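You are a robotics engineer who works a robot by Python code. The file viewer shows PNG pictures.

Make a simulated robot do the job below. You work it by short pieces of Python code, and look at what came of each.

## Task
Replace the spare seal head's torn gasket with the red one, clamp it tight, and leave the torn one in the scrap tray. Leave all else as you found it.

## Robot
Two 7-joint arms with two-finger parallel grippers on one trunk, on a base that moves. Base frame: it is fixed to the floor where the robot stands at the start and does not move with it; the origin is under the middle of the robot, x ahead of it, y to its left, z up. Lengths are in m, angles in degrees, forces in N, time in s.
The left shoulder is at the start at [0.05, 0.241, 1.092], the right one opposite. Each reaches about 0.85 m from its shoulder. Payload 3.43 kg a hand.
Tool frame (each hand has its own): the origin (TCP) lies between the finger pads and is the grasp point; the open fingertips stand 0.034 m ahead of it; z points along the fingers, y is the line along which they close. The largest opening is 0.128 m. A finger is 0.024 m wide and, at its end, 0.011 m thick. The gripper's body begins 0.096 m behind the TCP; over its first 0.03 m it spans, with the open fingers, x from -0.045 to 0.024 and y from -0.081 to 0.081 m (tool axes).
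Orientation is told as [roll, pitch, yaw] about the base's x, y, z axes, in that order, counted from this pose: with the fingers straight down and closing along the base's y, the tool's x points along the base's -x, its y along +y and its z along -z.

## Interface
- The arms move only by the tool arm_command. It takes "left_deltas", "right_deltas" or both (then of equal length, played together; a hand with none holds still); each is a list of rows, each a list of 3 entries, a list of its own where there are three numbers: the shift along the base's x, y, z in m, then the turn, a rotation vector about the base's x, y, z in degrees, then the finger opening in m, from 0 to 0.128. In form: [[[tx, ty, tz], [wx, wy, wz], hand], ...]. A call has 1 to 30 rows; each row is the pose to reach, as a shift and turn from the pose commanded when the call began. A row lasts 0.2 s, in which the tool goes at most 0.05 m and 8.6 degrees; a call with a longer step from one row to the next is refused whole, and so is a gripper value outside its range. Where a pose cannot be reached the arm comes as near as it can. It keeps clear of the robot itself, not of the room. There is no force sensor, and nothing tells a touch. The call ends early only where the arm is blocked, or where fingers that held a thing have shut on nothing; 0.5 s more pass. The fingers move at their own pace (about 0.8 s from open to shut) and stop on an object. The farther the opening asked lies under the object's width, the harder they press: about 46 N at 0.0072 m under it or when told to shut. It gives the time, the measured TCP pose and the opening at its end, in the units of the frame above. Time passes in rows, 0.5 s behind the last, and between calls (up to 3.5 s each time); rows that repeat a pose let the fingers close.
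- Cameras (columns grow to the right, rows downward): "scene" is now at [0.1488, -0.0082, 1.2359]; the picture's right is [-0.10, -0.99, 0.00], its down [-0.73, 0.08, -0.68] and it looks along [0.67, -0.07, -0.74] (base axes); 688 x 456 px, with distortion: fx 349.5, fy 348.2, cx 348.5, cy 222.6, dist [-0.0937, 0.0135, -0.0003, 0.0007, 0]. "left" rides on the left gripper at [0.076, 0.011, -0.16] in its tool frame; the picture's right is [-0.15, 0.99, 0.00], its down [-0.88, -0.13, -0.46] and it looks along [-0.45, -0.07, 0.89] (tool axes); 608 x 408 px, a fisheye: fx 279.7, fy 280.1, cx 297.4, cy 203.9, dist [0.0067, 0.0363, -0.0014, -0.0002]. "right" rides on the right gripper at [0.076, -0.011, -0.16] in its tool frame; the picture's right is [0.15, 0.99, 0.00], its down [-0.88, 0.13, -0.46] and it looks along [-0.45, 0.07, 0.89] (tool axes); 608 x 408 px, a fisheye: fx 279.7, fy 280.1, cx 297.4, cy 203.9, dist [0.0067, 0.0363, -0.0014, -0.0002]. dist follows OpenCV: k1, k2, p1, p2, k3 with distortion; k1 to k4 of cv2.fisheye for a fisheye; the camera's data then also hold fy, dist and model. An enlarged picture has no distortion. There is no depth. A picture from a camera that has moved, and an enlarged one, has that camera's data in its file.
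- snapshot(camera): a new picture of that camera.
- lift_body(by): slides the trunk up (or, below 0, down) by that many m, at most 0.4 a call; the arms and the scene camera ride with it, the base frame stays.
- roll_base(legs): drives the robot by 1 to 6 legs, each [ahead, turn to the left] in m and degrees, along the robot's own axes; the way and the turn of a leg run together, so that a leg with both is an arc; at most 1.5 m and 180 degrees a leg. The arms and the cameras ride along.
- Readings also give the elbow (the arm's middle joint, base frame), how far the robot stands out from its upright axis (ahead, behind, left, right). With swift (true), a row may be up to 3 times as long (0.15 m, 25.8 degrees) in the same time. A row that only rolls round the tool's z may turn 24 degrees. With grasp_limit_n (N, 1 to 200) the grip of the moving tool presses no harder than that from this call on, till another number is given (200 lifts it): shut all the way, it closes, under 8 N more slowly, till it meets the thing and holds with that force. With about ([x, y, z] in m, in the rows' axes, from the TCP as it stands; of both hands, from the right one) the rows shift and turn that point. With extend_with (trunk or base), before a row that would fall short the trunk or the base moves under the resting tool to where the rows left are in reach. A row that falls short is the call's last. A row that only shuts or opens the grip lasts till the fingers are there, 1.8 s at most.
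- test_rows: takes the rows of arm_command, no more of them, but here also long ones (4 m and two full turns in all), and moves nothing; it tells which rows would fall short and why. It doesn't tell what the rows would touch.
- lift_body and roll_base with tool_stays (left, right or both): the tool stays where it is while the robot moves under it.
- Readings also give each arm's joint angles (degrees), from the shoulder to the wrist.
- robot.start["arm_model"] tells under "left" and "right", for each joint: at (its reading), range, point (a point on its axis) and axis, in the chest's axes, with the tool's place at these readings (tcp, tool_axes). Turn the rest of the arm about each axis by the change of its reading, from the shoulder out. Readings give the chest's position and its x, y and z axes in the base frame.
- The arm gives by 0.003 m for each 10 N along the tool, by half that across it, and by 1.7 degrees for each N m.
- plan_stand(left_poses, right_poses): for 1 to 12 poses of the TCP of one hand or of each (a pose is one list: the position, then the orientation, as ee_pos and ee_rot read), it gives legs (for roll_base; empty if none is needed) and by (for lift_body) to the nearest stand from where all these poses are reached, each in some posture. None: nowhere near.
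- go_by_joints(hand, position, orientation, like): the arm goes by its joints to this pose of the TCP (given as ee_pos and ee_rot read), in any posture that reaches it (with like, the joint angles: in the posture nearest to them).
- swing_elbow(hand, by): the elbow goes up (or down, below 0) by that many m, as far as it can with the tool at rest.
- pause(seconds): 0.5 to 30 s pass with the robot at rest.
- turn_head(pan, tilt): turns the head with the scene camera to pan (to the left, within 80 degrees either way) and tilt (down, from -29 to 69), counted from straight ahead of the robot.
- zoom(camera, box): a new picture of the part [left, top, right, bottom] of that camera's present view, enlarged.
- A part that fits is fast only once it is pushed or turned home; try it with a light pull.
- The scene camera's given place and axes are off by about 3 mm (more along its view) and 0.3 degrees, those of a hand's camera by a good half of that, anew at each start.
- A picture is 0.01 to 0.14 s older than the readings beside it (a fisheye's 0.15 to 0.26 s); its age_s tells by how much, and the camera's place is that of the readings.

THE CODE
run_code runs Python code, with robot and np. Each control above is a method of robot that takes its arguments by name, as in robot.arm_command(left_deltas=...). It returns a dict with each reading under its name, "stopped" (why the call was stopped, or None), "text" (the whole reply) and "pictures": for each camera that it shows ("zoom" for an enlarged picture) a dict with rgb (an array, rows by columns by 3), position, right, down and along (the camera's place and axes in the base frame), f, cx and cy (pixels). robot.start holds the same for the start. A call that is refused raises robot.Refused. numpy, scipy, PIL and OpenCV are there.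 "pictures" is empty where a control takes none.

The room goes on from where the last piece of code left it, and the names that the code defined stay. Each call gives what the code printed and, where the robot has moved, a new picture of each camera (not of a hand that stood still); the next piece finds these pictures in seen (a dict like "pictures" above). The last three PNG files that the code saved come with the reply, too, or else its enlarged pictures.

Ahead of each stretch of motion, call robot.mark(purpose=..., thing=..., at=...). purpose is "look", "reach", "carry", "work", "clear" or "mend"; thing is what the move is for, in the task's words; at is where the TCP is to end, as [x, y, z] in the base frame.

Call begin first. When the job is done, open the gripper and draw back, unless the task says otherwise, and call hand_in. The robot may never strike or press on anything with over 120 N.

Request:
begin()

```text
The code runs in /workdir/runs/start0.
clock: 0.0
left_ee_pos: [0.4292, 0.0993, 1.0962]
left_ee_rot: [0.0, 0.0, 0.0]
left_grip_width: 0.1281
left_joint angles: [114.9, 24.3, -79.3, 86.7, -67.1, 111.1, -111.1]
left_elbow: [0.3127, 0.3492, 1.2166]
right_ee_pos: [0.3115, -0.2027, 1.0656]
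right_ee_rot: [0.2, -0.1, 0.0]
right_grip_width: 0.1277
right_joint angles: [-15.9, 137.3, 47.6, 120.4, -40.1, 84.0, -125.3]
right_elbow: [0.1317, -0.44, 1.3165]
trunk travel left (down, up): [-0.263, 0.138]
robot x, y, heading: [0.0002, 0.0028, -0.1]
stands out: [0.474, 0.28, 0.417, 0.512]
chest position: [0.0001, -0.0016, 1.0908]
chest axes: [[1.0, 0.0, 0.0], [0.0, 1.0, 0.0], [0.0, 0.0, 1.0]]
head pan, tilt: [-5.9, 47.5]
at 0 s; pictures: scene, right, left
```

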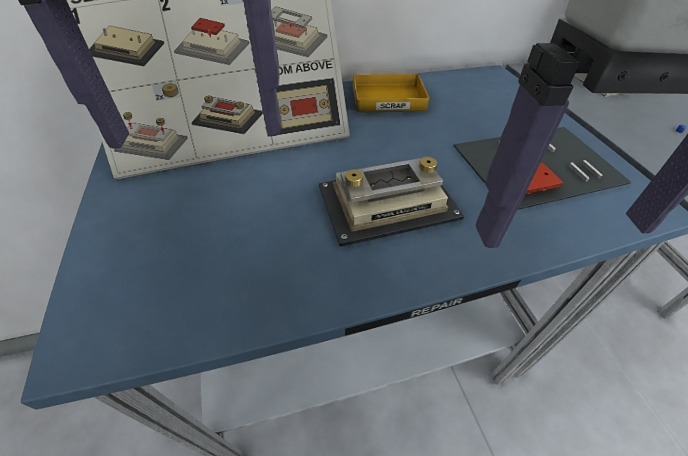

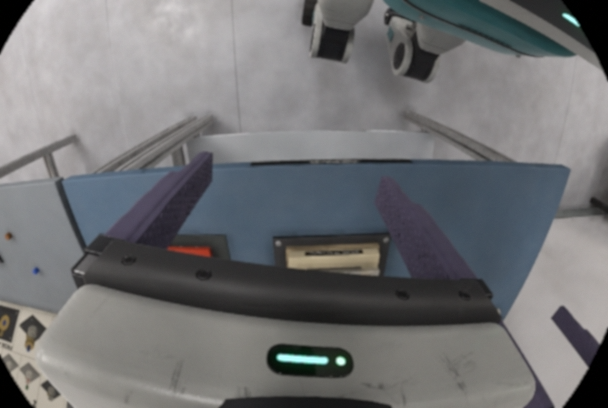

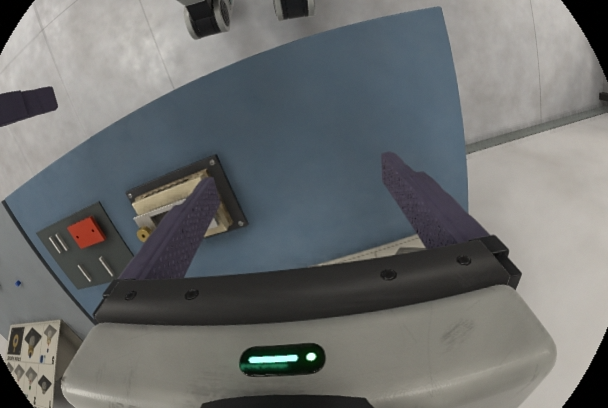

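```python
from PIL import Image
def sv(p,n): Image.fromarray(p['rgb']).save(n)
print(robot.start.keys())
for k,v in robot.start['pictures'].items():
    print(k,{a:b for a,b in v.items() if a!='rgb'})
z=robot.zoom(camera='scene',box=[60,0,360,190]); sv(z['pictures']['zoom'],'a.png')
print({a:b for a,b in z['pictures']['zoom'].items() if a!='rgb'},z['pictures']['zoom']['rgb'].shape)
z=robot.zoom(camera='scene',box=[310,140,475,250]); sv(z['pictures']['zoom'],'b.png')
z=robot.zoom(camera='scene',box=[445,110,635,230]); sv(z['pictures']['zoom'],'c.png')
print(robot.start['arm_model'])
```

```text
dict_keys(['stopped', 'text', 'clock', 'left_ee_pos', 'left_ee_rot', 'left_grip_width', 'left_joint angles', 'left_elbow', 'right_ee_pos', 'right_ee_rot', 'right_grip_width', 'right_joint angles', 'right_elbow', 'trunk travel left (down, up)', 'robot x, y, heading', 'stands out', 'chest position', 'chest axes', 'head pan, tilt', 'pictures', 'arm_model'])
scene {'position': array([ 0.1488, -0.0082,  1.2359]), 'right': array([-0.1024, -0.9947,  0.    ]), 'down': array([-0.7329,  0.0754, -0.6762]), 'along': array([ 0.6726, -0.0692, -0.7367]), 'f': 349.5, 'cx': 348.5, 'cy': 222.6, 'fy': 348.2, 'dist': array([-0.0937,  0.0135, -0.0003,  0.0007,  0.    ]), 'model': 'radial', 'age_s': 0.113}
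right {'position': array([ 0.2362, -0.2145,  1.2258]), 'right': array([-1.449e-01,  9.895e-01, -5.000e-04]), 'down': array([0.8804, 0.1291, 0.4563]), 'along': array([ 0.4516,  0.0657, -0.8898]), 'f': 279.7, 'cx': 297.4, 'cy': 203.9, 'fy': 280.1, 'dist': array([ 0.0067,  0.0363, -0.0014, -0.0002]), 'model': 'fisheye', 'age_s': 0.201}
left {'position': array([0.3532, 0.1091, 1.2561]), 'right': array([ 1.463e-01,  9.892e-01, -3.000e-04]), 'down': array([ 0.8799, -0.1301,  0.457 ]), 'along': array([ 0.4521, -0.0672, -0.8895]), 'f': 279.7, 'cx': 297.4, 'cy': 203.9, 'fy': 280.1, 'dist': array([ 0.0067,  0.0363, -0.0014, -0.0002]), 'model': 'fisheye', 'age_s': 0.171}
{'position': array([ 0.1488, -0.0082,  1.2359]), 'right': array([-0.1024, -0.9947,  0.    ]), 'down': array([-0.7329,  0.0754, -0.6762]), 'along': array([ 0.6726, -0.0692, -0.7367]), 'f': 720.2, 'cx': 663.5, 'cy': 516.3, 'age_s': 0.113} (452, 688, 3)
{'left': {'at': [114.86, 24.31, -79.28, 86.69, -67.14, 111.08, -111.11], 'range': [[-66.0, 170.0], [-23.0, 147.0], [-147.0, 147.0], [2.0, 144.0], [-164.0, 164.0], [-115.0, 115.0], [-172.0, 172.0]], 'point': [[0.05, 0.1768, 0.0], [0.05, 0.2412, 0.0], [0.1269, 0.2794, 0.0356], [0.3121, 0.3509, 0.1255], [0.3606, 0.2766, 0.1674], [0.4291, 0.0991, 0.2409], [0.4292, 0.0991, 0.1859]], 'axis': [[0.0, -1.0, 0.0], [-0.4203, 0.0, 0.9074], [-0.8269, -0.4117, -0.3831], [0.4825, -0.1696, -0.8593], [-0.3361, 0.8702, -0.3604], [0.9328, 0.3605, 0.0006], [-0.0008, 0.0006, 1.0]], 'slides': [False, False, False, False, False, False, False], 'tcp': [0.4293, 0.0989, 0.0049], 'tool_axes': [[-1.0, -0.0004, -0.0008], [-0.0004, 1.0, -0.0006], [0.0008, -0.0006, -1.0]]}, 'right': {'at': [-15.87, 137.31, 47.6, 120.44, -40.15, 84.03, -125.31], 'range': [[-66.0, 170.0], [-23.0, 147.0], [-147.0, 147.0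], [2.0, 144.0], [-164.0, 164.0], [-115.0, 115.0], [-172.0, 172.0]], 'point': [[0.05, -0.1767, 0.0], [0.05, -0.2411, 0.0], [0.0687, -0.3042, 0.0658], [0.128, -0.4405, 0.2251], [0.1947, -0.3688, 0.2305], [0.3121, -0.2032, 0.2097], [0.3121, -0.2031, 0.1547]], 'axis': [[0.0, -1.0, 0.0], [-0.9619, 0.0, 0.2735], [0.201, -0.678, 0.707], [-0.5853, 0.4956, 0.6417], [0.5754, 0.8115, -0.102], [-0.8157, 0.5784, 0.0004], [0.0008, 0.0018, -1.0]], 'slides': [False, False, False, False, False, False, False], 'tcp': [0.3123, -0.2028, -0.0263], 'tool_axes': [[-1.0, 0.0006, -0.0008], [0.0006, 1.0, 0.0018], [0.0008, 0.0018, -1.0]]}}
at 0 s; pictures: a.png, b.png, c.png
```

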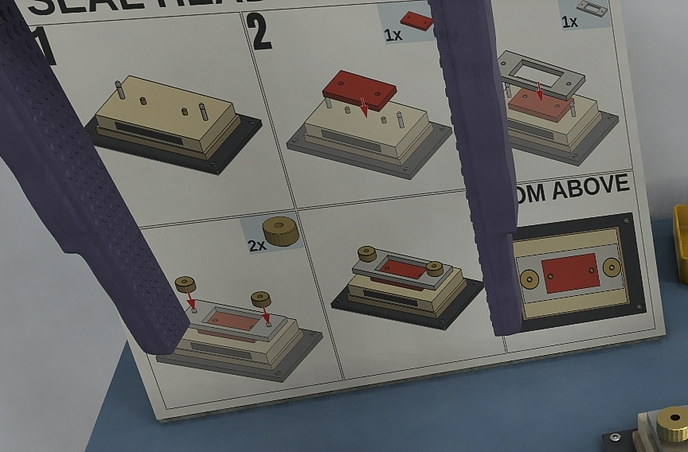

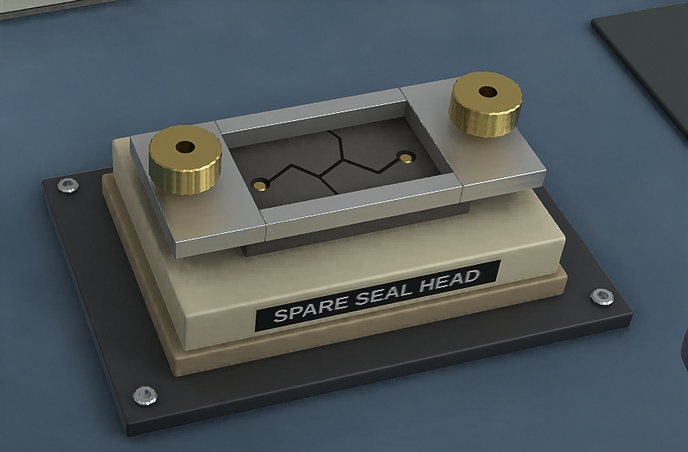

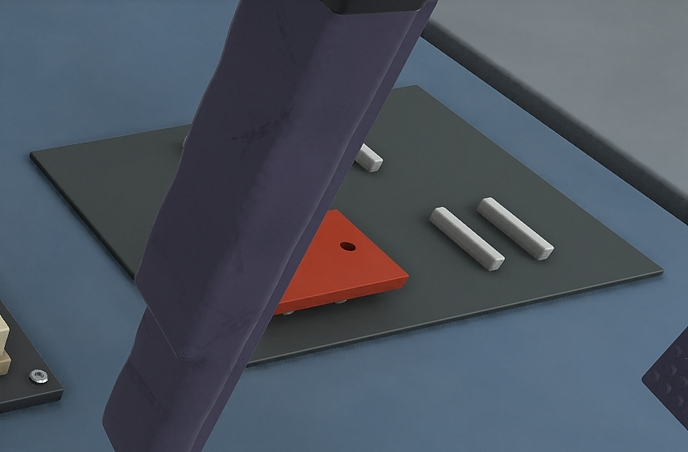

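```python
Z={}
def zm(cam,box,name):
    z=robot.zoom(camera=cam,box=box)['pictures']['zoom']; Z[name]=z; sv(z,name+'.png'); 
    print(name,{a:(np.round(b,4) if not isinstance(b,str) else b) for a,b in z.items() if a!='rgb'},z['rgb'].shape)
    return z
zm('left',[20,185,150,300],'L_mat')
zm('left',[115,140,265,255],'L_head')
zm('right',[150,200,410,300],'R_head')
```

```text
L_mat {'position': array([0.3532, 0.1091, 1.2561]), 'right': array([ 1.463e-01,  9.892e-01, -3.000e-04]), 'down': array([ 0.8799, -0.1301,  0.457 ]), 'along': array([ 0.4521, -0.0672, -0.8895]), 'f': np.float64(665.1), 'cx': np.float64(993.3), 'cy': np.float64(164.2), 'age_s': np.float64(0.171)} (608, 608, 3)
L_head {'position': array([0.3532, 0.1091, 1.2561]), 'right': array([ 1.463e-01,  9.892e-01, -3.000e-04]), 'down': array([ 0.8799, -0.1301,  0.457 ]), 'along': array([ 0.4521, -0.0672, -0.8895]), 'f': np.float64(932.1), 'cx': np.float64(716.1), 'cy': np.float64(329.7), 'age_s': np.float64(0.171)} (608, 608, 3)
R_head {'position': array([ 0.2362, -0.2145,  1.2258]), 'right': array([-1.449e-01,  9.895e-01, -5.000e-04]), 'down': array([0.8804, 0.1291, 0.4563]), 'along': array([ 0.4516,  0.0657, -0.8898]), 'f': np.float64(581.6), 'cx': np.float64(350.6), 'cy': np.float64(194.1), 'age_s': np.float64(0.201)} (608, 608, 3)
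at 0 s; pictures: L_mat.png, L_head.png, R_head.png
```

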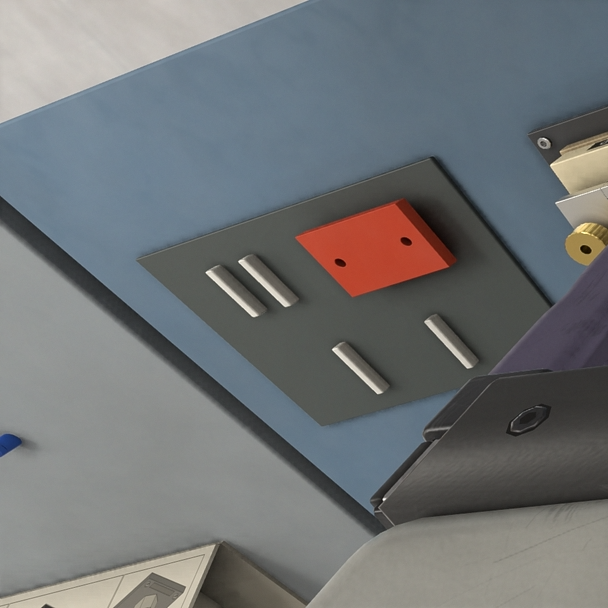

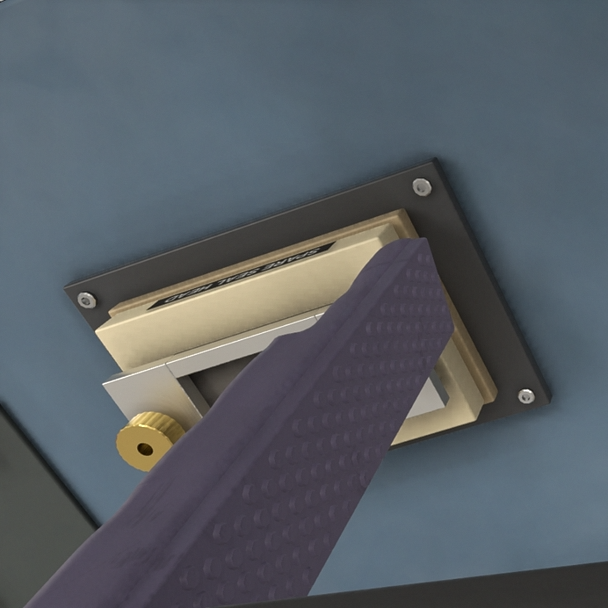

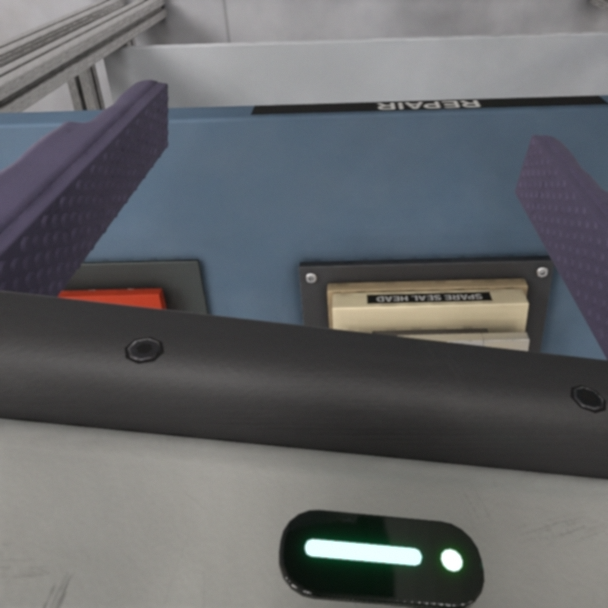

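```python
zm('scene',[310,140,475,250],'S_head')
zm('scene',[330,155,400,205],'S_hl')
zm('scene',[390,145,460,195],'S_hr')
zm('scene',[340,60,440,125],'S_tray')
def ray(p,u,v):
    d=p['along']+p['right']*(u-p['cx'])/p['f']+p['down']*(v-p['cy'])/p.get('fy',p['f'])
    return np.array(p['position']),d/np.linalg.norm(d)
def tri(obs):
    A=np.zeros((3,3));b=np.zeros(3);rs=[]
    for p,u,v in obs:
        if isinstance(p,str): p=Z[p]
        o,d=ray(p,u,v);M=np.eye(3)-np.outer(d,d);A+=M;b+=M@o;rs.append((o,M))
    x=np.linalg.solve(A,b)
    return np.round(x,4),[round(float(np.linalg.norm(M@(x-o)))*1000,2) for o,M in rs]
def onz(p,u,v,z):
    if isinstance(p,str): p=Z[p]
    o,d=ray(p,u,v);return np.round(o+d*(z-o[2])/d[2],4)
def proj(p,X):
    if isinstance(p,str): p=Z[p]
    r=np.array(X)-p['position'];z=r@p['along']
    return np.array([p['cx']+p['f']*(r@p['right'])/z,p['cy']+p.get('fy',p['f'])*(r@p['down'])/z]).T
print('screw FL',tri([('S_head',145,395),('L_head',422,186),('R_head',542,272)]))
print('screw FR',tri([('S_head',602,296),('L_head',86,300),('R_head',311,278)]))
print('screw BL',tri([('S_head',68,185),('L_head',526,396)]))
print('nut R',tri([('S_head',487.5,92),('L_head',145,449)]))
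print('frame FR',tri([('S_head',546,169),('L_head',103,383)]))
```

```text
S_head {'position': array([ 0.1488, -0.0082,  1.2359]), 'right': array([-0.1024, -0.9947,  0.    ]), 'down': array([-0.7329,  0.0754, -0.6762]), 'along': array([ 0.6726, -0.0692, -0.7367]), 'f': np.float64(1409.2), 'cx': np.float64(162.6), 'cy': np.float64(339.9), 'age_s': np.float64(0.113)} (452, 688, 3)
S_hl {'position': array([ 0.1488, -0.0082,  1.2359]), 'right': array([-0.1024, -0.9947,  0.    ]), 'down': array([-0.7329,  0.0754, -0.6762]), 'along': array([ 0.6726, -0.0692, -0.7367]), 'f': np.float64(3126.8), 'cx': np.float64(195.4), 'cy': np.float64(610.1), 'age_s': np.float64(0.113)} (452, 688, 3)
S_hr {'position': array([ 0.1488, -0.0082,  1.2359]), 'right': array([-0.1024, -0.9947,  0.    ]), 'down': array([-0.7329,  0.0754, -0.6762]), 'along': array([ 0.6726, -0.0692, -0.7367]), 'f': np.float64(3086.0), 'cx': np.float64(-338.8), 'cy': np.float64(697.3), 'age_s': np.float64(0.113)} (452, 688, 3)
S_tray {'position': array([ 0.1488, -0.0082,  1.2359]), 'right': array([-0.1024, -0.9947,  0.    ]), 'down': array([-0.7329,  0.0754, -0.6762]), 'along': array([ 0.6726, -0.0692, -0.7367]), 'f': np.float64(2292.1), 'cx': np.float64(64.9), 'cy': np.float64(1099.0), 'age_s': np.float64(0.113)} (452, 688, 3)
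screw FL (array([ 0.4632, -0.036 ,  0.8648]), [1.71, 1.24, 0.56])
screw FR (array([ 0.4938, -0.207 ,  0.8647]), [0.81, 0.61, 0.27])
screw BL (array([ 0.5713, -0.0153,  0.8689]), [1.44, 1.44])
nut R (array([ 0.5431, -0.1665,  0.9234]), [0.57, 0.57])
frame FR (array([ 0.5171, -0.1835,  0.9075]), [0.26, 0.26])
at 0 s; pictures: S_hl.png, S_hr.png, S_tray.png
```

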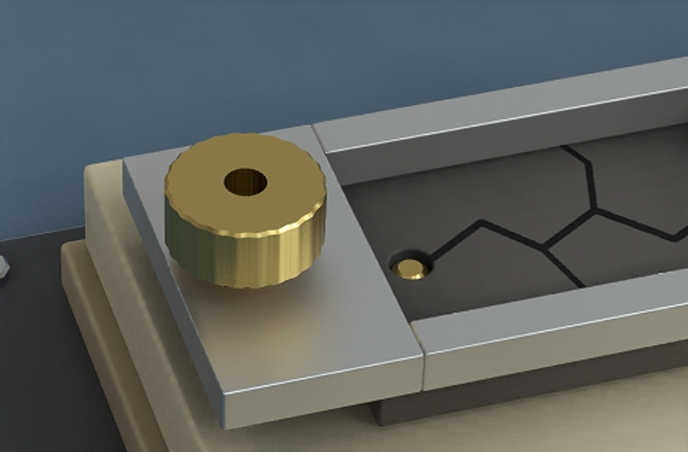

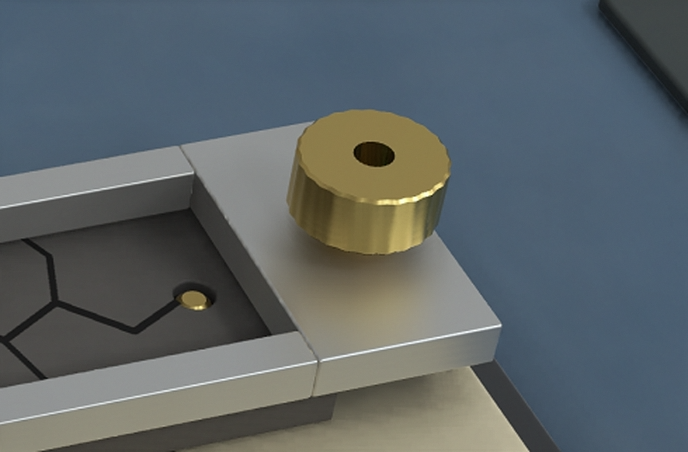

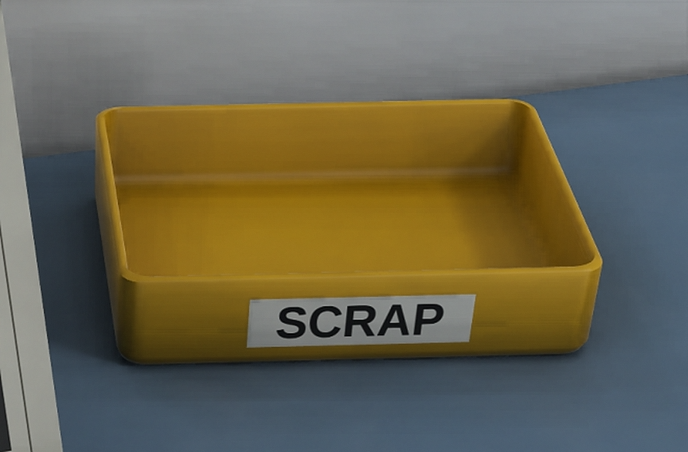

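```python
zm('scene',[85,5,175,70],'S_i1')
zm('scene',[100,75,200,165],'S_i4')
zm('scene',[265,55,345,140],'S_i6')
zf=0.9075
for n,(u,v) in dict(FL=(222,394),BL=(123,158),sF=(422,355),sB=(312,124),inF=(411,323),inB=(326,153)).items(): print(n,onz('S_hl',u,v,zf))
for n,(u,v) in dict(FR=(501,323),sF=(318,361),sB=(180,146),inB=(193,172),inF=(301,332)).items(): print(n,onz('S_hr',u,v,zf))
print('nutL',onz('S_hl',245.5,182,.9234),'nutR',onz('S_hr',374,154,.9234))
print('dia',onz('S_hl',165,185,.923),onz('S_hl',327,180,.923))
```

```text
S_i1 {'position': array([ 0.1488, -0.0082,  1.2359]), 'right': array([-0.1024, -0.9947,  0.    ]), 'down': array([-0.7329,  0.0754, -0.6762]), 'along': array([ 0.6726, -0.0692, -0.7367]), 'f': np.float64(1965.8), 'cx': np.float64(1670.2), 'cy': np.float64(1351.5), 'age_s': np.float64(0.113)} (452, 688, 3)
S_i4 {'position': array([ 0.1488, -0.0082,  1.2359]), 'right': array([-0.1024, -0.9947,  0.    ]), 'down': array([-0.7329,  0.0754, -0.6762]), 'along': array([ 0.6726, -0.0692, -0.7367]), 'f': np.float64(1587.3), 'cx': np.float64(1292.9), 'cy': np.float64(719.9), 'age_s': np.float64(0.113)} (452, 688, 3)
S_i6 {'position': array([ 0.1488, -0.0082,  1.2359]), 'right': array([-0.1024, -0.9947,  0.    ]), 'down': array([-0.7329,  0.0754, -0.6762]), 'along': array([ 0.6726, -0.0692, -0.7367]), 'f': np.float64(1764.8), 'cx': np.float64(569.8), 'cy': np.float64(873.2), 'age_s': np.float64(0.113)} (452, 688, 3)
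FL [ 0.4926 -0.0476  0.9075]
BL [ 0.5502 -0.0375  0.9075]
sF [ 0.4981 -0.0792  0.9075]
sB [ 0.5558 -0.0696  0.9075]
inF [ 0.5055 -0.0786  0.9075]
inB [ 0.5481 -0.0709  0.9075]
FR [ 0.5168 -0.1833  0.9075]
sF [ 0.5107 -0.1514  0.9075]
sB [ 0.5681 -0.1414  0.9075]
inB [ 0.5607 -0.1421  0.9075]
inF [ 0.5179 -0.1504  0.9075]
nutL [ 0.523  -0.0545  0.9234] nutR [ 0.5424 -0.1662  0.9234]
dia [ 0.524  -0.0421  0.923 ] [ 0.5227 -0.0672  0.923 ]
at 0 s; pictures: S_i1.png, S_i4.png, S_i6.png
```

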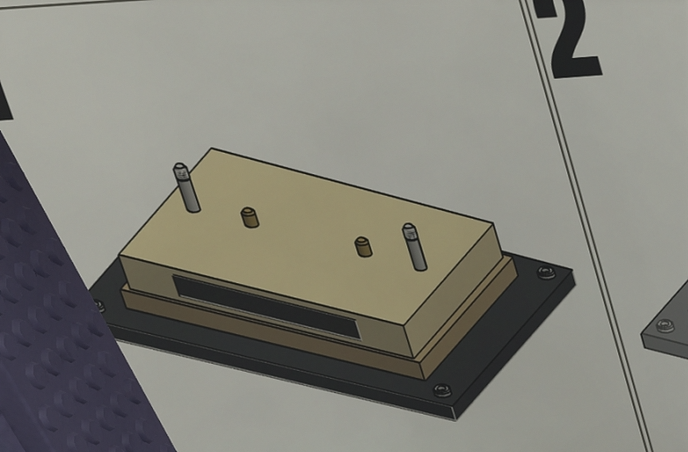

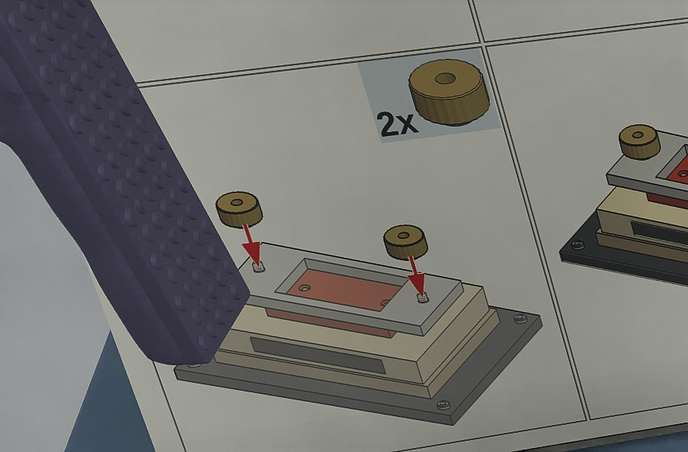

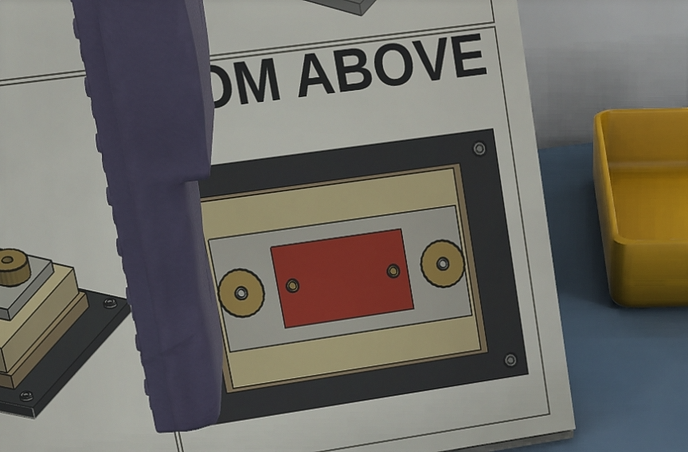

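```python
import cv2
zm('scene',[445,110,635,230],'S_mat')
print('mat FR',tri([('S_mat',663,270),('L_mat',136,259)]))
print('mat BR',tri([('S_mat',416,85),('L_mat',324,425)]))
print('red FR',tri([('S_mat',409,276),('L_mat',295,236)]))
print('red BR',tri([('S_mat',336,209),('L_mat',353,297)]))
print('red hole R',tri([('S_mat',347.5,246),('L_mat',340.5,262)]))
print('plate FR top',tri([('S_head',633,313),('L_head',64,286),('R_head',299,266)]))
S0=robot.start['pictures']['scene']
def und(p,u,v):
    K=np.array([[p['f'],0,p['cx']],[0,p['fy'],p['cy']],[0,0,1.]])
    pts=np.array([[[u,v]]],float)
    q=(cv2.fisheye.undistortPoints(pts,K,np.array(p['dist'],float)) if p['model']=='fisheye' else cv2.undistortPoints(pts,K,np.array(p['dist'],float)))[0,0]
    return q[0]*p['f']+p['cx'],q[1]*p['fy']+p['cy']
zt=0.855
for n,(u,v) in dict(tFL=(22,402),tF1=(345,328),tF2=(520,281),tFR=(672,235),tBR=(503,65),sheetL=(115,180),sheetR=(350,138)).items(): print(n,onz(S0,*und(S0,u,v),zt))
for n,(u,v) in dict(FL=(120,362),FR=(588,350)).items(): print('tray',n,onz('S_tray',u,v,zt))
for n,(u,v) in dict(BL=(115,183),BR=(518,175)).items(): print('tray in',n,onz('S_tray',u,v,zt+.002))
for h in (.03,.035,.04):
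  print(h,[onz('S_tray',u,v,zt+h) for u,v in [(120,282),(603,270),(95,108),(530,98)]])
for n,(u,v) in dict(r1a=(432,317),r1b=(472,363),r2a=(339,345),r2b=(382,389),r3a=(213,269),r3b=(258,313),r4a=(246,258),r4b=(291,302)).items(): print(n,onz('L_mat',u,v,.864))
```

```text
S_mat {'position': array([ 0.1488, -0.0082,  1.2359]), 'right': array([-0.1024, -0.9947,  0.    ]), 'down': array([-0.7329,  0.0754, -0.6762]), 'along': array([ 0.6726, -0.0692, -0.7367]), 'f': np.float64(1137.6), 'cx': np.float64(-316.2), 'cy': np.float64(411.1), 'age_s': np.float64(0.113)} (452, 688, 3)
mat FR (array([ 0.5424, -0.553 ,  0.8553]), [0.09, 0.09])
mat BR (array([ 0.7198, -0.5191,  0.856 ]), [0.38, 0.38])
red FR (array([ 0.5328, -0.4021,  0.8728]), [0.07, 0.07])
red BR (array([ 0.5869, -0.3926,  0.873 ]), [0.12, 0.12])
red hole R (array([ 0.5571, -0.3831,  0.8734]), [0.01, 0.01])
plate FR top (array([ 0.4869, -0.2171,  0.8612]), [0.4, 0.3, 0.13])
tFL [0.2691 0.3356 0.855 ]
tF1 [ 0.3304 -0.0228  0.855 ]
tF2 [ 0.3698 -0.2567  0.855 ]
tFR [ 0.4189 -0.5402  0.855 ]
tBR [ 1.0306 -0.5181  0.855 ]
sheetL [0.6397 0.3534 0.855 ]
sheetR [ 0.7161 -0.0694  0.855 ]
tray FL [ 0.8132 -0.0943  0.855 ]
tray FR [ 0.8052 -0.2452  0.855 ]
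tray in BL [ 0.9312 -0.1065  0.857 ]
tray in BR [ 0.9226 -0.25    0.857 ]
0.03 [array([ 0.8081, -0.0931,  0.885 ]), array([ 0.8002, -0.2435,  0.885 ]), array([ 0.9291, -0.0989,  0.885 ]), array([ 0.9214, -0.2498,  0.885 ])]
0.035 [array([ 0.7987, -0.0919,  0.89  ]), array([ 0.791 , -0.2401,  0.89  ]), array([ 0.918 , -0.0976,  0.89  ]), array([ 0.9104, -0.2464,  0.89  ])]
0.04 [array([ 0.7894, -0.0907,  0.895 ]), array([ 0.7817, -0.2368,  0.895 ]), array([ 0.9069, -0.0963,  0.895 ]), array([ 0.8994, -0.243 ,  0.895 ])]
r1a [ 0.6186 -0.3568  0.864 ]
r1b [ 0.666  -0.3501  0.864 ]
r2a [ 0.6338 -0.4423  0.864 ]
r2b [ 0.6814 -0.4354  0.864 ]
r3a [ 0.5543 -0.4899  0.864 ]
r3b [ 0.596  -0.4838  0.864 ]
r4a [ 0.549 -0.46   0.864]
r4b [ 0.59   -0.4529  0.864 ]
at 0 s; pictures: S_mat.png
```

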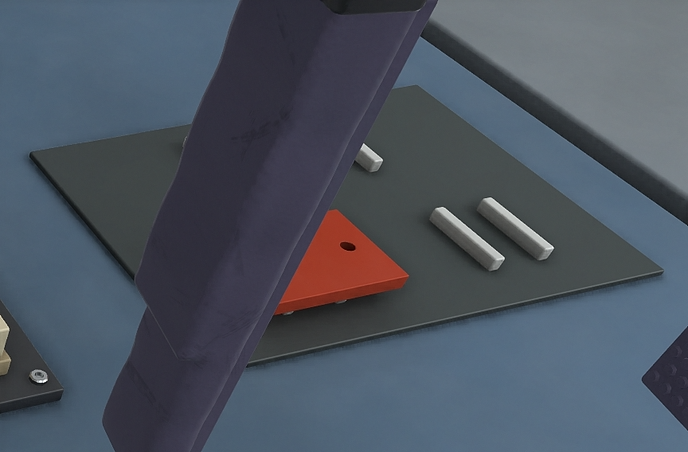

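```python
zm('right',[270,0,470,160],'R_base')
zm('left',[150,0,350,100],'L_base')
zm('scene',[80,250,688,456],'S_under')
R0=robot.start['pictures']['right'];L0=robot.start['pictures']['left']
print(tri([(R0,*und(R0,330,58)),(L0,*und(L0,207,36))]))
print(tri([(R0,*und(R0,417,79)),(L0,*und(L0,295,16))]))
print('shelf L',tri([(R0,*und(R0,432,133)),(S0,*und(S0,204,432))]))
print('shelf R',tri([(R0,*und(R0,192,137)),(S0,*und(S0,520,343))]))
print('table FL',tri([(R0,*und(R0,570,168)),(S0,*und(S0,22,402)),(L0,*und(L0,441,7))]))
```

```text
R_base {'position': array([ 0.2362, -0.2145,  1.2258]), 'right': array([-1.449e-01,  9.895e-01, -5.000e-04]), 'down': array([0.8804, 0.1291, 0.4563]), 'along': array([ 0.4516,  0.0657, -0.8898]), 'f': np.float64(622.6), 'cx': np.float64(73.2), 'cy': np.float64(668.4), 'age_s': np.float64(0.201)} (608, 608, 3)
L_base {'position': array([0.3532, 0.1091, 1.2561]), 'right': array([ 1.463e-01,  9.892e-01, -3.000e-04]), 'down': array([ 0.8799, -0.1301,  0.457 ]), 'along': array([ 0.4521, -0.0672, -0.8895]), 'f': np.float64(652.1), 'cx': np.float64(458.7), 'cy': np.float64(748.4), 'age_s': np.float64(0.171)} (608, 608, 3)
S_under {'position': array([ 0.1488, -0.0082,  1.2359]), 'right': array([-0.1024, -0.9947,  0.    ]), 'down': array([-0.7329,  0.0754, -0.6762]), 'along': array([ 0.6726, -0.0692, -0.7367]), 'f': np.float64(350.6), 'cx': np.float64(299.4), 'cy': np.float64(180.4), 'age_s': np.float64(0.113)} (452, 688, 3)
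(array([ 0.1922, -0.133 ,  0.4142]), [6.87, 6.87])
(array([0.1922, 0.1265, 0.4295]), [3.13, 3.13])
shelf L (array([0.3751, 0.3677, 0.1658]), [5.81, 5.81])
shelf R (array([ 0.5274, -0.5871,  0.2004]), [0.51, 0.51])
table FL (array([0.2712, 0.3356, 0.8487]), [1.26, 4.29, 3.16])
at 0 s; pictures: R_base.png, L_base.png, S_under.png
```

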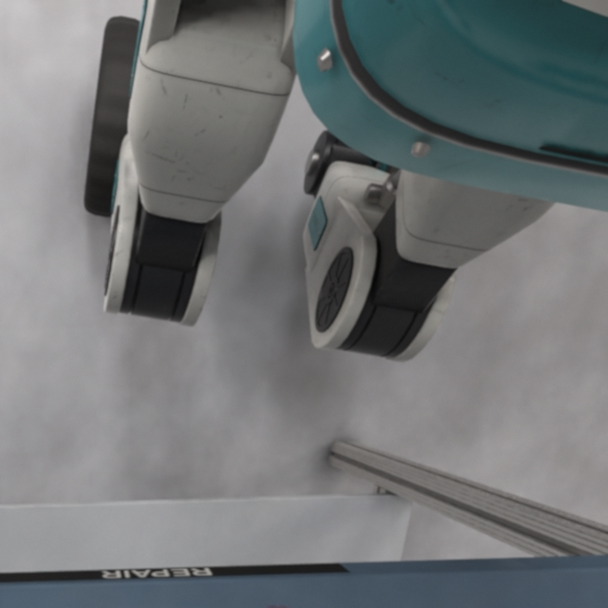

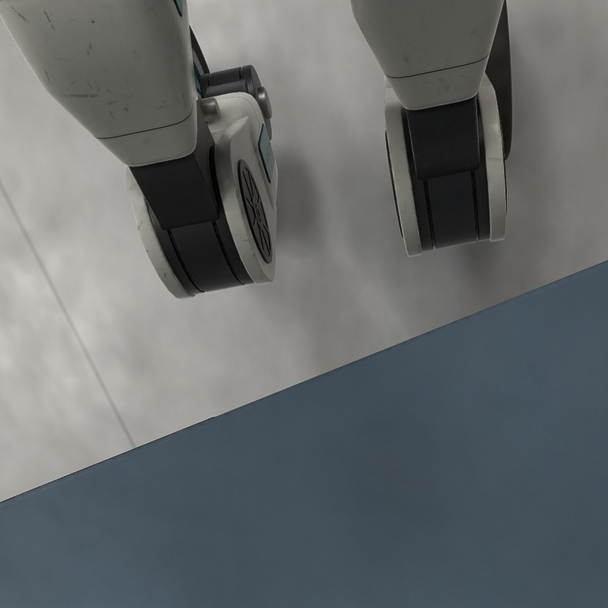

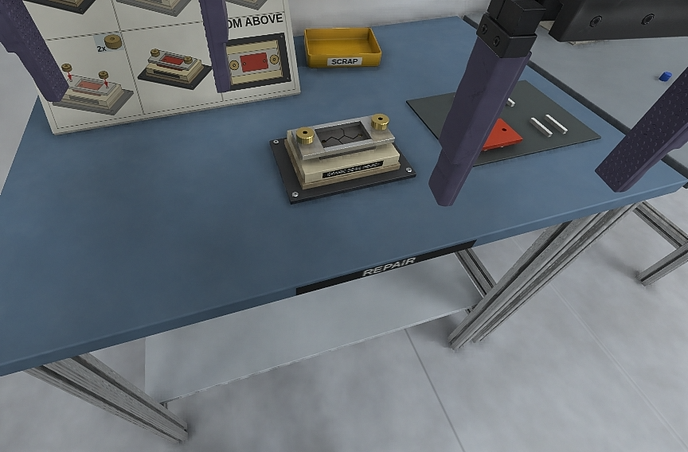

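```python
from scipy.spatial.transform import Rotation as Rot
from scipy.optimize import least_squares
AM=robot.start['arm_model']
def fk(hand,q):
    m=AM[hand];R=np.eye(3);t=np.zeros(3);pts=[]
    for i in range(7):
        p=np.array(m['point'][i]);a=np.array(m['axis'][i]);a=a/np.linalg.norm(a)
        pts.append(R@p+t)
        Ri=Rot.from_rotvec(a*np.radians(q[i]-m['at'][i])).as_matrix()
        t=R@(p-Ri@p)+t;R=R@Ri
    return R@np.array(m['tcp'])+t,R@np.array(m['tool_axes']).T,np.array(pts)
for h in AM:
    q=list(AM[h]['at']);
    for e in (2,15,30):
        q[3]=e;_,_,P=fk(h,q);print(h,e,np.linalg.norm(P[5]-P[1]))
for u,v in [(300,90),(320,128),(360,158),(400,172),(500,190),(607,208)]: print(onz('R_base',u,v,.853))
for u,v in [(540,55),(565,57),(580,53)]: print(onz(R0,*und(R0,u,v),.853))
for tx in (0.868,0.855):
  print(robot.plan_stand(left_poses=[[.523,-.0545,.945,0,0,0],[.533,-.11,.935,0,0,100]],right_poses=[[.5424,-.166,.945,0,0,0],[.533,-.11,.927,0,0,100],[tx,-.172,.895,0,0,90],[tx,-.172,.95,0,0,90],[.552,-.355,.9,0,0,100]]))
# sheet: right edge
print([onz(S0,*und(S0,330,0),z) for z in (1.0,1.05,1.1)])
```

```text
left 2 0.6105897863403074
left 15 0.6099886080789907
left 30 0.5995583810347163
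right 2 0.6106997782251951
right 15 0.6100913432035572
right 30 0.599651108852612
[ 0.1173 -0.1276  0.853 ]
[ 0.1289 -0.1142  0.853 ]
[ 0.1368 -0.0919  0.853 ]
[ 0.1392 -0.0711  0.853 ]
[ 0.1388 -0.0208  0.853 ]
[0.1379 0.0341 0.853 ]
[0.1112 0.1512 0.853 ]
[0.0923 0.2104 0.853 ]
[0.071  0.2464 0.853 ]
{'stopped': None, 'text': 'legs: None\nby: None', 'legs': None, 'by': None, 'pictures': {}}
{'stopped': None, 'text': 'legs: None\nby: None', 'legs': None, 'by': None, 'pictures': {}}
[array([ 1.1065, -0.061 ,  1.    ]), array([ 0.9035, -0.0498,  1.05  ]), array([ 0.7005, -0.0386,  1.1   ])]
at 0 s; pictures: scene
```

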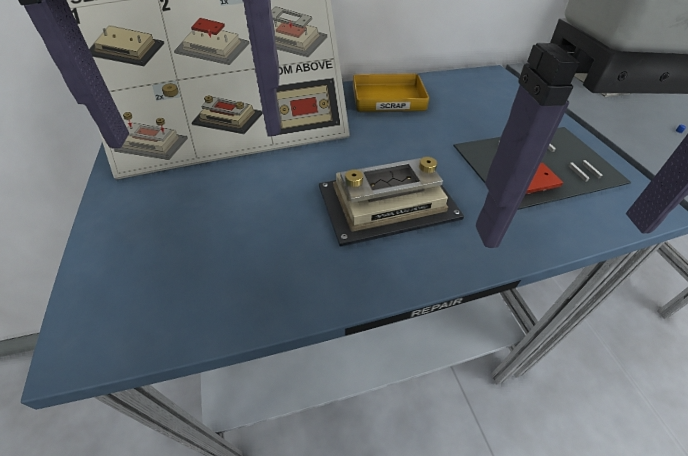

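```python
def eul(R): return Rot.from_matrix(R).as_euler('xyz',degrees=True)
def Rz(a): return Rot.from_euler('z',a,degrees=True).as_matrix()
def Ry(a): return Rot.from_euler('y',a,degrees=True).as_matrix()
def Rx(a): return Rot.from_euler('x',a,degrees=True).as_matrix()
for tilt in (0,10,20,30):
    e=list(map(float,eul(Ry(-tilt)@Rz(90))))
    print(tilt,robot.plan_stand(right_poses=[[.86,-.172,.895]+e])['text'].replace('\n',' '),'|',
     robot.plan_stand(left_poses=[[.523,-.0545,.945,0,0,0],[.533,-.11,.935,0,0,100]],right_poses=[[.5424,-.166,.945,0,0,0],[.533,-.11,.927,0,0,100],[.86,-.172,.895]+e,[.552,-.355,.9,0,0,100]])['text'].replace('\n',' '))
for x in (.7,.72,.74,.76,.78,.8,.82,.84):
    print(x,robot.plan_stand(right_poses=[[x,-.172,.895,0,0,90]])['text'].replace('\n',' '))
```

```text
0 legs: [[0.0, -56.3], [0.2704, 0.0], [0.0, 116.3]] by: 0.0 | legs: None by: None
10 legs: [[0.0, -56.3], [0.2704, 0.0], [0.0, 116.3]] by: 0.0 | legs: [[0.0, -56.3], [0.2704, 0.0], [0.0, 86.3]] by: 0.0
20 legs: [[0.075, 0.0], [0.0, 60.0]] by: 0.0 | legs: [[0.0, -56.3], [0.2704, 0.0], [0.0, 86.3]] by: 0.0
30 legs: [[0.075, 0.0], [0.0, 30.0]] by: 0.0 | legs: [[0.0, -56.3], [0.2704, 0.0], [0.0, 86.3]] by: 0.0
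0.7 legs: [[0.075, 0.0], [0.0, 30.0]] by: 0.0
0.72 legs: [[0.075, 0.0], [0.0, 30.0]] by: 0.0
0.74 legs: [[0.075, 0.0], [0.0, 30.0]] by: 0.0
0.76 legs: [[0.075, 0.0], [0.0, 60.0]] by: 0.0
0.78 legs: [[0.075, 0.0], [0.0, 60.0]] by: 0.0
0.8 legs: [[0.0, -45.0], [0.1061, 0.0], [0.0, 105.0]] by: 0.0
0.82 legs: [[0.0, -56.3], [0.2704, 0.0], [0.0, 116.3]] by: 0.0
0.84 legs: [[0.0, -56.3], [0.2704, 0.0], [0.0, 116.3]] by: 0.0
at 0 s; pictures: scene
```

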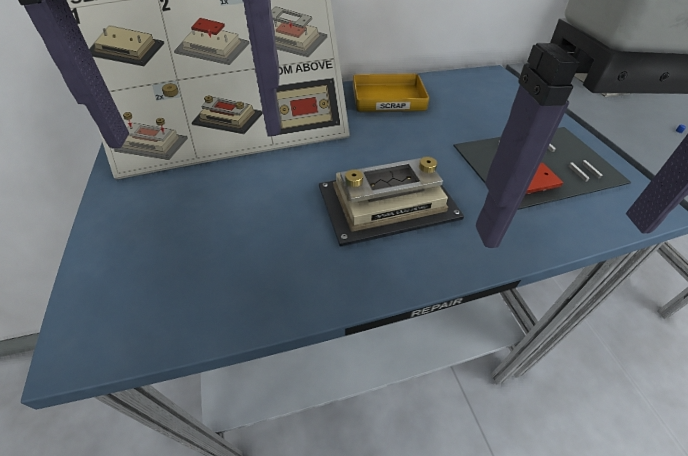

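```python
robot.mark(purpose='reach',thing='spare seal head (stand at the bench)',at=[0.492,-0.045,1.066])
r=robot.roll_base(legs=[[0.13,22]]);print(r['text'])
r=robot.turn_head(pan=-52,tilt=45);print(r['text'])
```

```text
clock: 5.7
left_ee_pos: [0.4857, 0.264, 1.0971]
left_ee_rot: [0.1, 0.1, 20.5]
left_grip_width: 0.1281
left_joint angles: [114.9, 24.3, -79.3, 86.7, -67.1, 111.1, -111.1]
left_elbow: [0.2907, 0.4614, 1.2169]
right_ee_pos: [0.4817, -0.0608, 1.0661]
right_ee_rot: [0.0, -0.1, 20.3]
right_grip_width: 0.1277
right_joint angles: [-15.9, 137.3, 47.6, 120.4, -40.1, 84.0, -125.3]
right_elbow: [0.3921, -0.3469, 1.3158]
trunk travel left (down, up): [-0.263, 0.138]
robot x, y, heading: [0.1178, 0.02, 20.5]
stands out: [0.474, 0.28, 0.417, 0.512]
chest position: [0.1187, 0.0216, 1.0911]
chest axes: [[0.9375, 0.348, 0.0], [-0.348, 0.9375, 0.0], [0.0, 0.0, 1.0]]
head pan, tilt: [-5.9, 47.5]
stopped in leg 1: the robot was blocked (the scanner: something stands in the base's way); the commanded pose is now the measured one
clock: 7.2
left_ee_pos: [0.4857, 0.264, 1.0971]
left_ee_rot: [0.1, 0.1, 20.5]
left_grip_width: 0.1281
left_joint angles: [114.9, 24.3, -79.3, 86.7, -67.1, 111.1, -111.1]
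left_elbow: [0.2907, 0.4614, 1.2169]
right_ee_pos: [0.4817, -0.0608, 1.0661]
right_ee_rot: [0.0, -0.1, 20.3]
right_grip_width: 0.1277
right_joint angles: [-15.9, 137.3, 47.6, 120.4, -40.1, 84.0, -125.3]
right_elbow: [0.3921, -0.3469, 1.3158]
trunk travel left (down, up): [-0.263, 0.138]
robot x, y, heading: [0.1178, 0.02, 20.5]
stands out: [0.474, 0.28, 0.417, 0.512]
chest position: [0.1187, 0.0216, 1.0911]
chest axes: [[0.9375, 0.348, 0.0], [-0.348, 0.9375, 0.0], [0.0, 0.0, 1.0]]
head pan, tilt: [-52.0, 44.9]
at 7 s; pictures: scene, right, left
```

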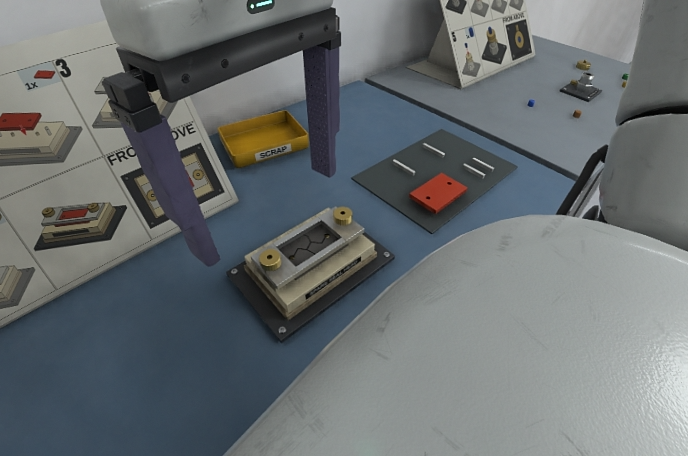

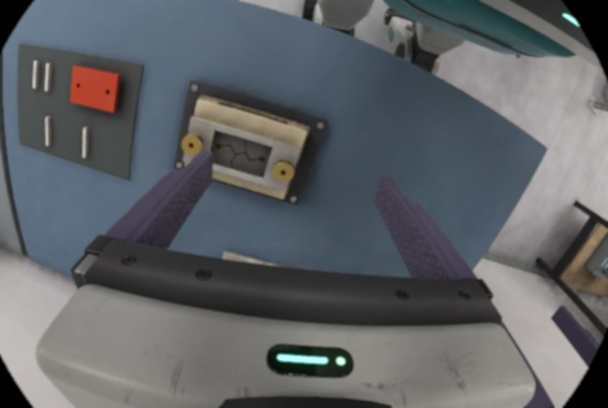

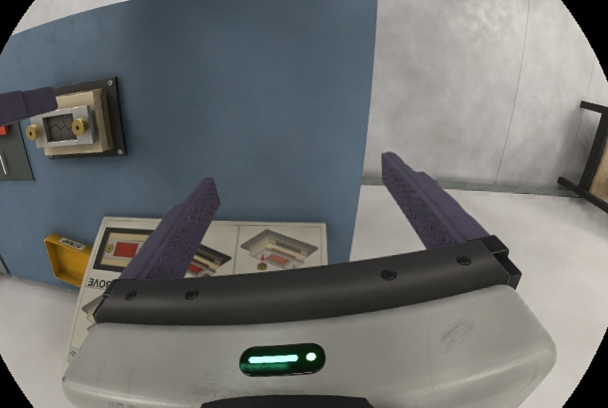

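```python
last=r
def projraw(p,X):
    rr=np.atleast_2d(np.array(X,float))-p['position']
    c=np.stack([rr@p['right'],rr@p['down'],rr@p['along']],1)
    K=np.array([[p['f'],0,p['cx']],[0,p['fy'],p['cy']],[0,0,1.]])
    if p['model']=='fisheye': q,_=cv2.fisheye.projectPoints(c[None],np.zeros(3),np.zeros(3),K,np.array(p['dist'],float))
    else: q,_=cv2.projectPoints(c,np.zeros(3),np.zeros(3),K,np.array(p['dist'],float))
    return q.reshape(-1,2)
def look(cam,X,rad,name,save=True):
    p=robot.snapshot(camera=cam)['pictures'][cam]
    u,v=projraw(p,X)[0];d=np.linalg.norm(np.array(X)-p['position']);h=p['f']*rad/d
    H,W=p['rgb'].shape[:2];hv=h*(452/688 if cam=='scene' else 1)
    box=[int(max(0,u-h)),int(max(0,v-hv)),int(min(W,u+h)),int(min(H,v+hv))]
    z=robot.zoom(camera=cam,box=box)['pictures']['zoom'];z['tcp']=np.array(last['right_ee_pos']);z['rot']=np.array(last['right_ee_rot']);z['cam']=cam
    if 'CP' in globals(): z['CP']=CP.copy();z['CR']=CR.copy()
    Z[name]=z
    if save: sv(z,name+'.png')
    return z
HC=np.array([.533,-.11,.905])
for c,n in (('scene','S1'),('right','R1'),('left','L1')):
    z=look(c,HC,.11,n);print(n,z['f'],z['position'])
```

```text
S1 1383.3 [0.2535 0.0033 1.2395]
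R1 800.0 [ 0.4138 -0.0974  1.2251]
L1 567.0 [0.412  0.2486 1.2558]
at 7 s; pictures: S1.png, R1.png, L1.png
```

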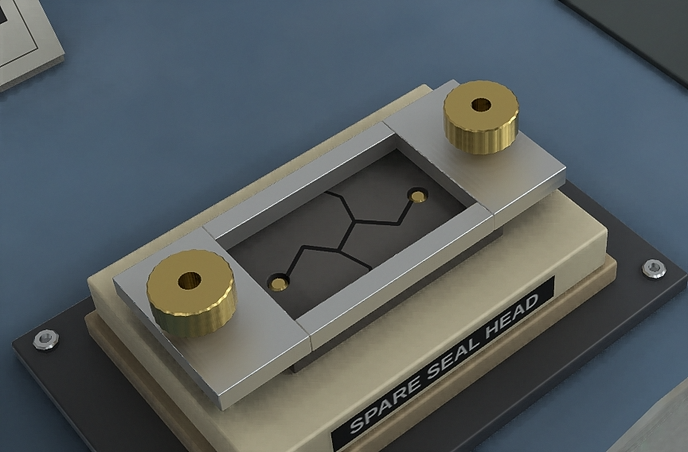

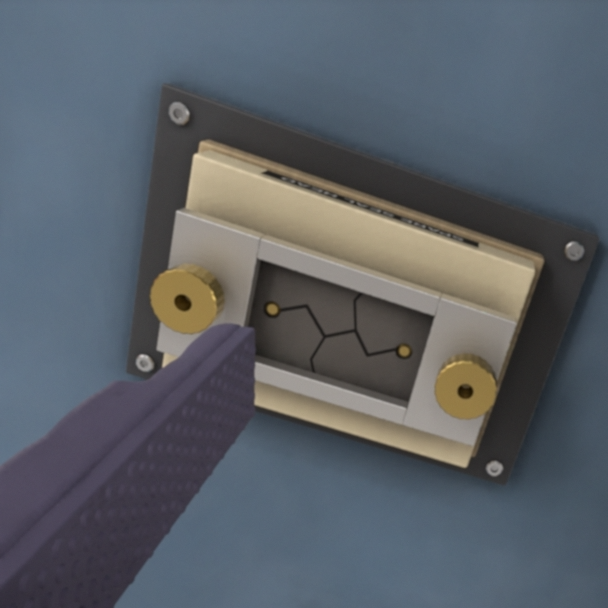

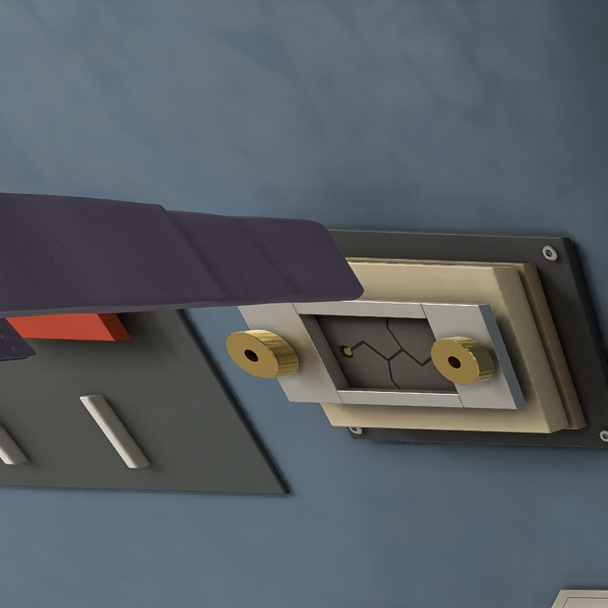

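```python
OBS={'nutR':[('S1',481,104.5),('R1',182.5,302.5),('L1',251,355.5)],
'nutL':[('S1',189.5,280),('R1',465,391),('L1',454.5,362)],
'pinR':[('S1',418.5,196),('R1',272.5,310),('L1',347,352)],
'pinL':[('S1',279,284),('R1',404.5,351.5)],
'sFR':[('S1',654,267),('R1',178.5,113)],
'sBL':[('S1',46,338),('R1',494,468.5)],
'sFL':[('R1',574.5,250.5),('L1',549.5,253)],
'fFR':[('S1',567,166),('R1',177,210)],
'fFL':[('S1',218,397),('R1',515,320),('L1',481,304)],
'fBL':[('S1',113,279),('R1',475,446),('L1',516,407)]}
for k,v in OBS.items(): print(k,tri(v))
look('scene',[.59,-.39,.865],.13,'S1mat');look('right',[.59,-.39,.865],.13,'R1mat');look('scene',[.865,-.172,.865],.16,'S1tray');pass
```

```text
nutR (array([ 0.5443, -0.1671,  0.9208]), [0.85, 0.79, 0.41])
nutL (array([ 0.524 , -0.055 ,  0.9216]), [1.11, 1.14, 0.05])
pinR (array([ 0.5393, -0.1389,  0.897 ]), [0.4, 0.53, 0.15])
pinL (array([ 0.5291, -0.0829,  0.8969]), [0.69, 0.69])
sFR (array([ 0.4929, -0.2063,  0.8652]), [0.51, 0.51])
sBL (array([ 0.575 , -0.0148,  0.8636]), [1.41, 1.41])
sFL (array([ 0.4629, -0.036 ,  0.8632]), [0.77, 0.77])
fFR (array([ 0.516 , -0.1832,  0.9083]), [0.41, 0.41])
fFL (array([ 0.4932, -0.0486,  0.9043]), [1.56, 1.58, 0.14])
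fBL (array([ 0.5493, -0.0376,  0.9074]), [0.94, 0.81, 0.2])
at 7 s; pictures: S1mat.png, R1mat.png, S1tray.png
```

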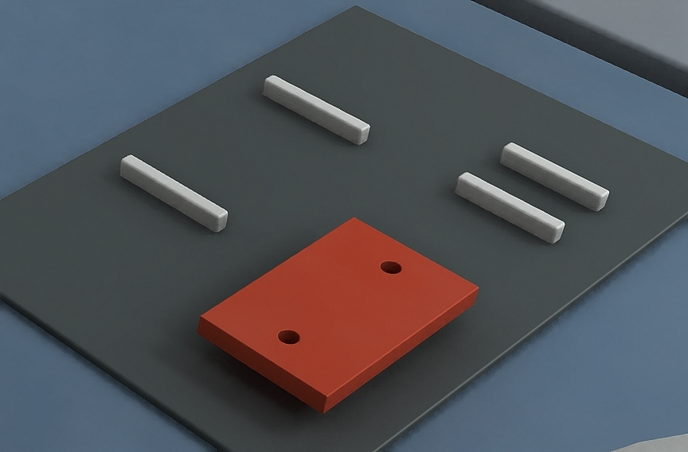

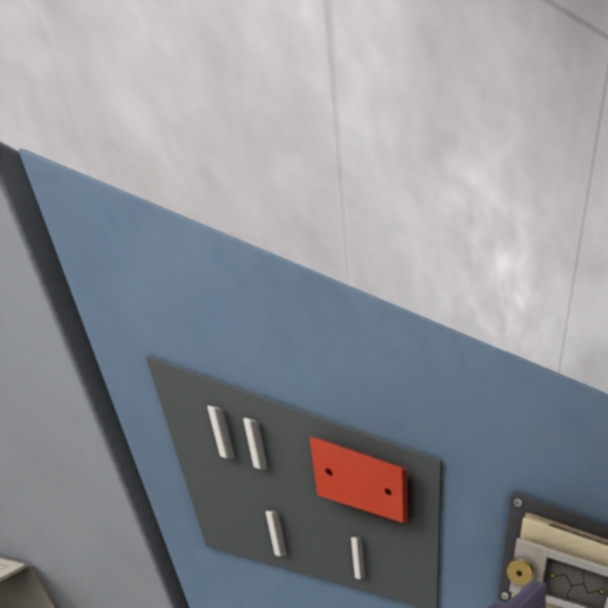

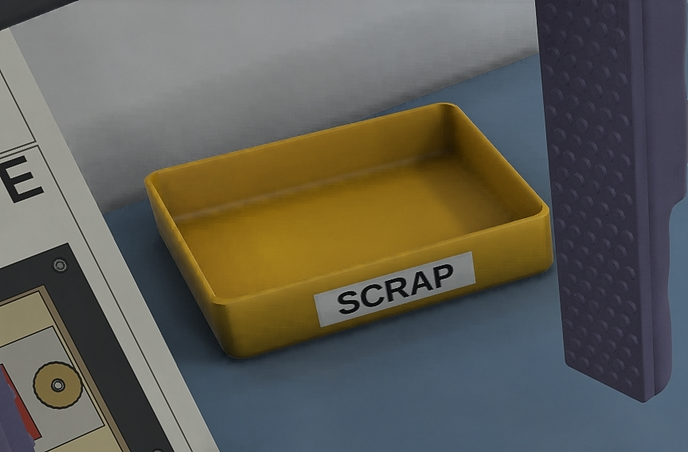

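```python
CP=np.array([0.4817,-0.0608,1.0661]);CY=20.35;CT=np.zeros(3);CR=Rz(CY);CG=0.1277
LOG=[]
def Rof(yaw,tv): return Rot.from_rotvec(np.radians(tv)).as_matrix()@Rz(yaw)
def seg(a,pos=None,yaw=None,g=None,tv=None,n=None,step=.035,ang=8.3,ease=False):
    p0,y0,t0,g0=a
    p1=p0 if pos is None else np.array(pos,float);y1=y0 if yaw is None else yaw;t1=t0 if tv is None else np.array(tv,float);g1=g0 if g is None else g
    if n is None: n=int(max(1,np.ceil(np.linalg.norm(p1-p0)/step),np.ceil(np.hypot(y1-y0,np.linalg.norm(t1-t0))/ang)))
    out=[]
    for i in range(1,n+1):
        s=i/n
        if ease: s=np.sin(s*np.pi/2)
        out.append((p0+(p1-p0)*s,y0+(y1-y0)*s,t0+(t1-t0)*s,g1))
    return out
def cur(): return (CP.copy(),CY,CT.copy(),CG)
def path(*segs):
    out=[];a=cur()
    for s in segs:
        out+=seg(a,**s);a=out[-1]
    return out
def rows(P):
    rs=[]
    for p,y,t,g in P:
        if np.allclose(t,CT): w=Rot.from_rotvec(np.radians(t)).apply([0,0,y-CY])
        else: w=Rot.from_matrix(Rof(y,t)@CR.T).as_rotvec(degrees=True)
        rs.append([[float(x) for x in p-CP],[float(x) for x in w],float(g)])
    return rs
def report(r):
    e=np.array(r['right_ee_pos'])-CP
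    Rm=Rot.from_euler('xyz',r['right_ee_rot'],degrees=True).as_matrix()
    w=Rot.from_matrix(Rm@CR.T).as_rotvec(degrees=True)
    LOG.append((CP.copy(),CY,e,w,r['right_grip_width']))
    print('t',r['clock'],'cmd',np.round(CP,4),round(CY,1),'err mm',np.round(e*1000,1),'deg',np.round(w,2),'grip',r['right_grip_width'],'q',r['right_joint angles'],'chest z',r['chest position'][2],'stop',r['stopped'])
def run(P,**kw):
    global CP,CY,CT,CR,CG,last
    assert len(P)<=30,len(P)
    r=robot.arm_command(right_deltas=rows(P),**kw);last=r
    CP,CY,CT,CG=P[-1];CP=CP.copy();CR=Rof(CY,CT)
    report(r)
    if r['stopped']: print(r['text']);raise RuntimeError('stopped')
    return r
def test(P): print(robot.test_rows(right_deltas=rows(P))['text'])
NR=np.array([.5437,-.1668]);NL=np.array([.5238,-.0548])
test(path(dict(pos=[.52,-.13,1.02],yaw=-125,n=4),dict(pos=[*NR,.98],yaw=-280,n=4),dict(pos=[*NR,.944],n=1),dict(yaw=30,n=8)))
test(path(dict(pos=[.533,-.11,.93],yaw=-260,n=8),dict(pos=[.533,-.11,.99],n=1),dict(pos=[.86,-.175,.96],yaw=-273,tv=[0,-10,0],n=6),dict(pos=[.86,-.175,.895],n=2),dict(pos=[.86,-.175,.96],n=2),dict(pos=[.552,-.355,.95],yaw=-260,tv=[0,0,0],n=5),dict(pos=[.552,-.355,.9],n=1)))
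```

```text
every row is in reach
right hand would fall short: row 10, 11, 12, 13, 14, 15, 16, 17, 18, 19, 20, 21, 22, 23, 24 (row 10: joint 1, 7 at its end (1 is at the shoulder); short by 0.007 m and 32.0 degrees; another posture of the arm reaches the last pose; with extend_with the robot looks for a place from which the rows are in reach)
at 7 s; pictures: scene
```

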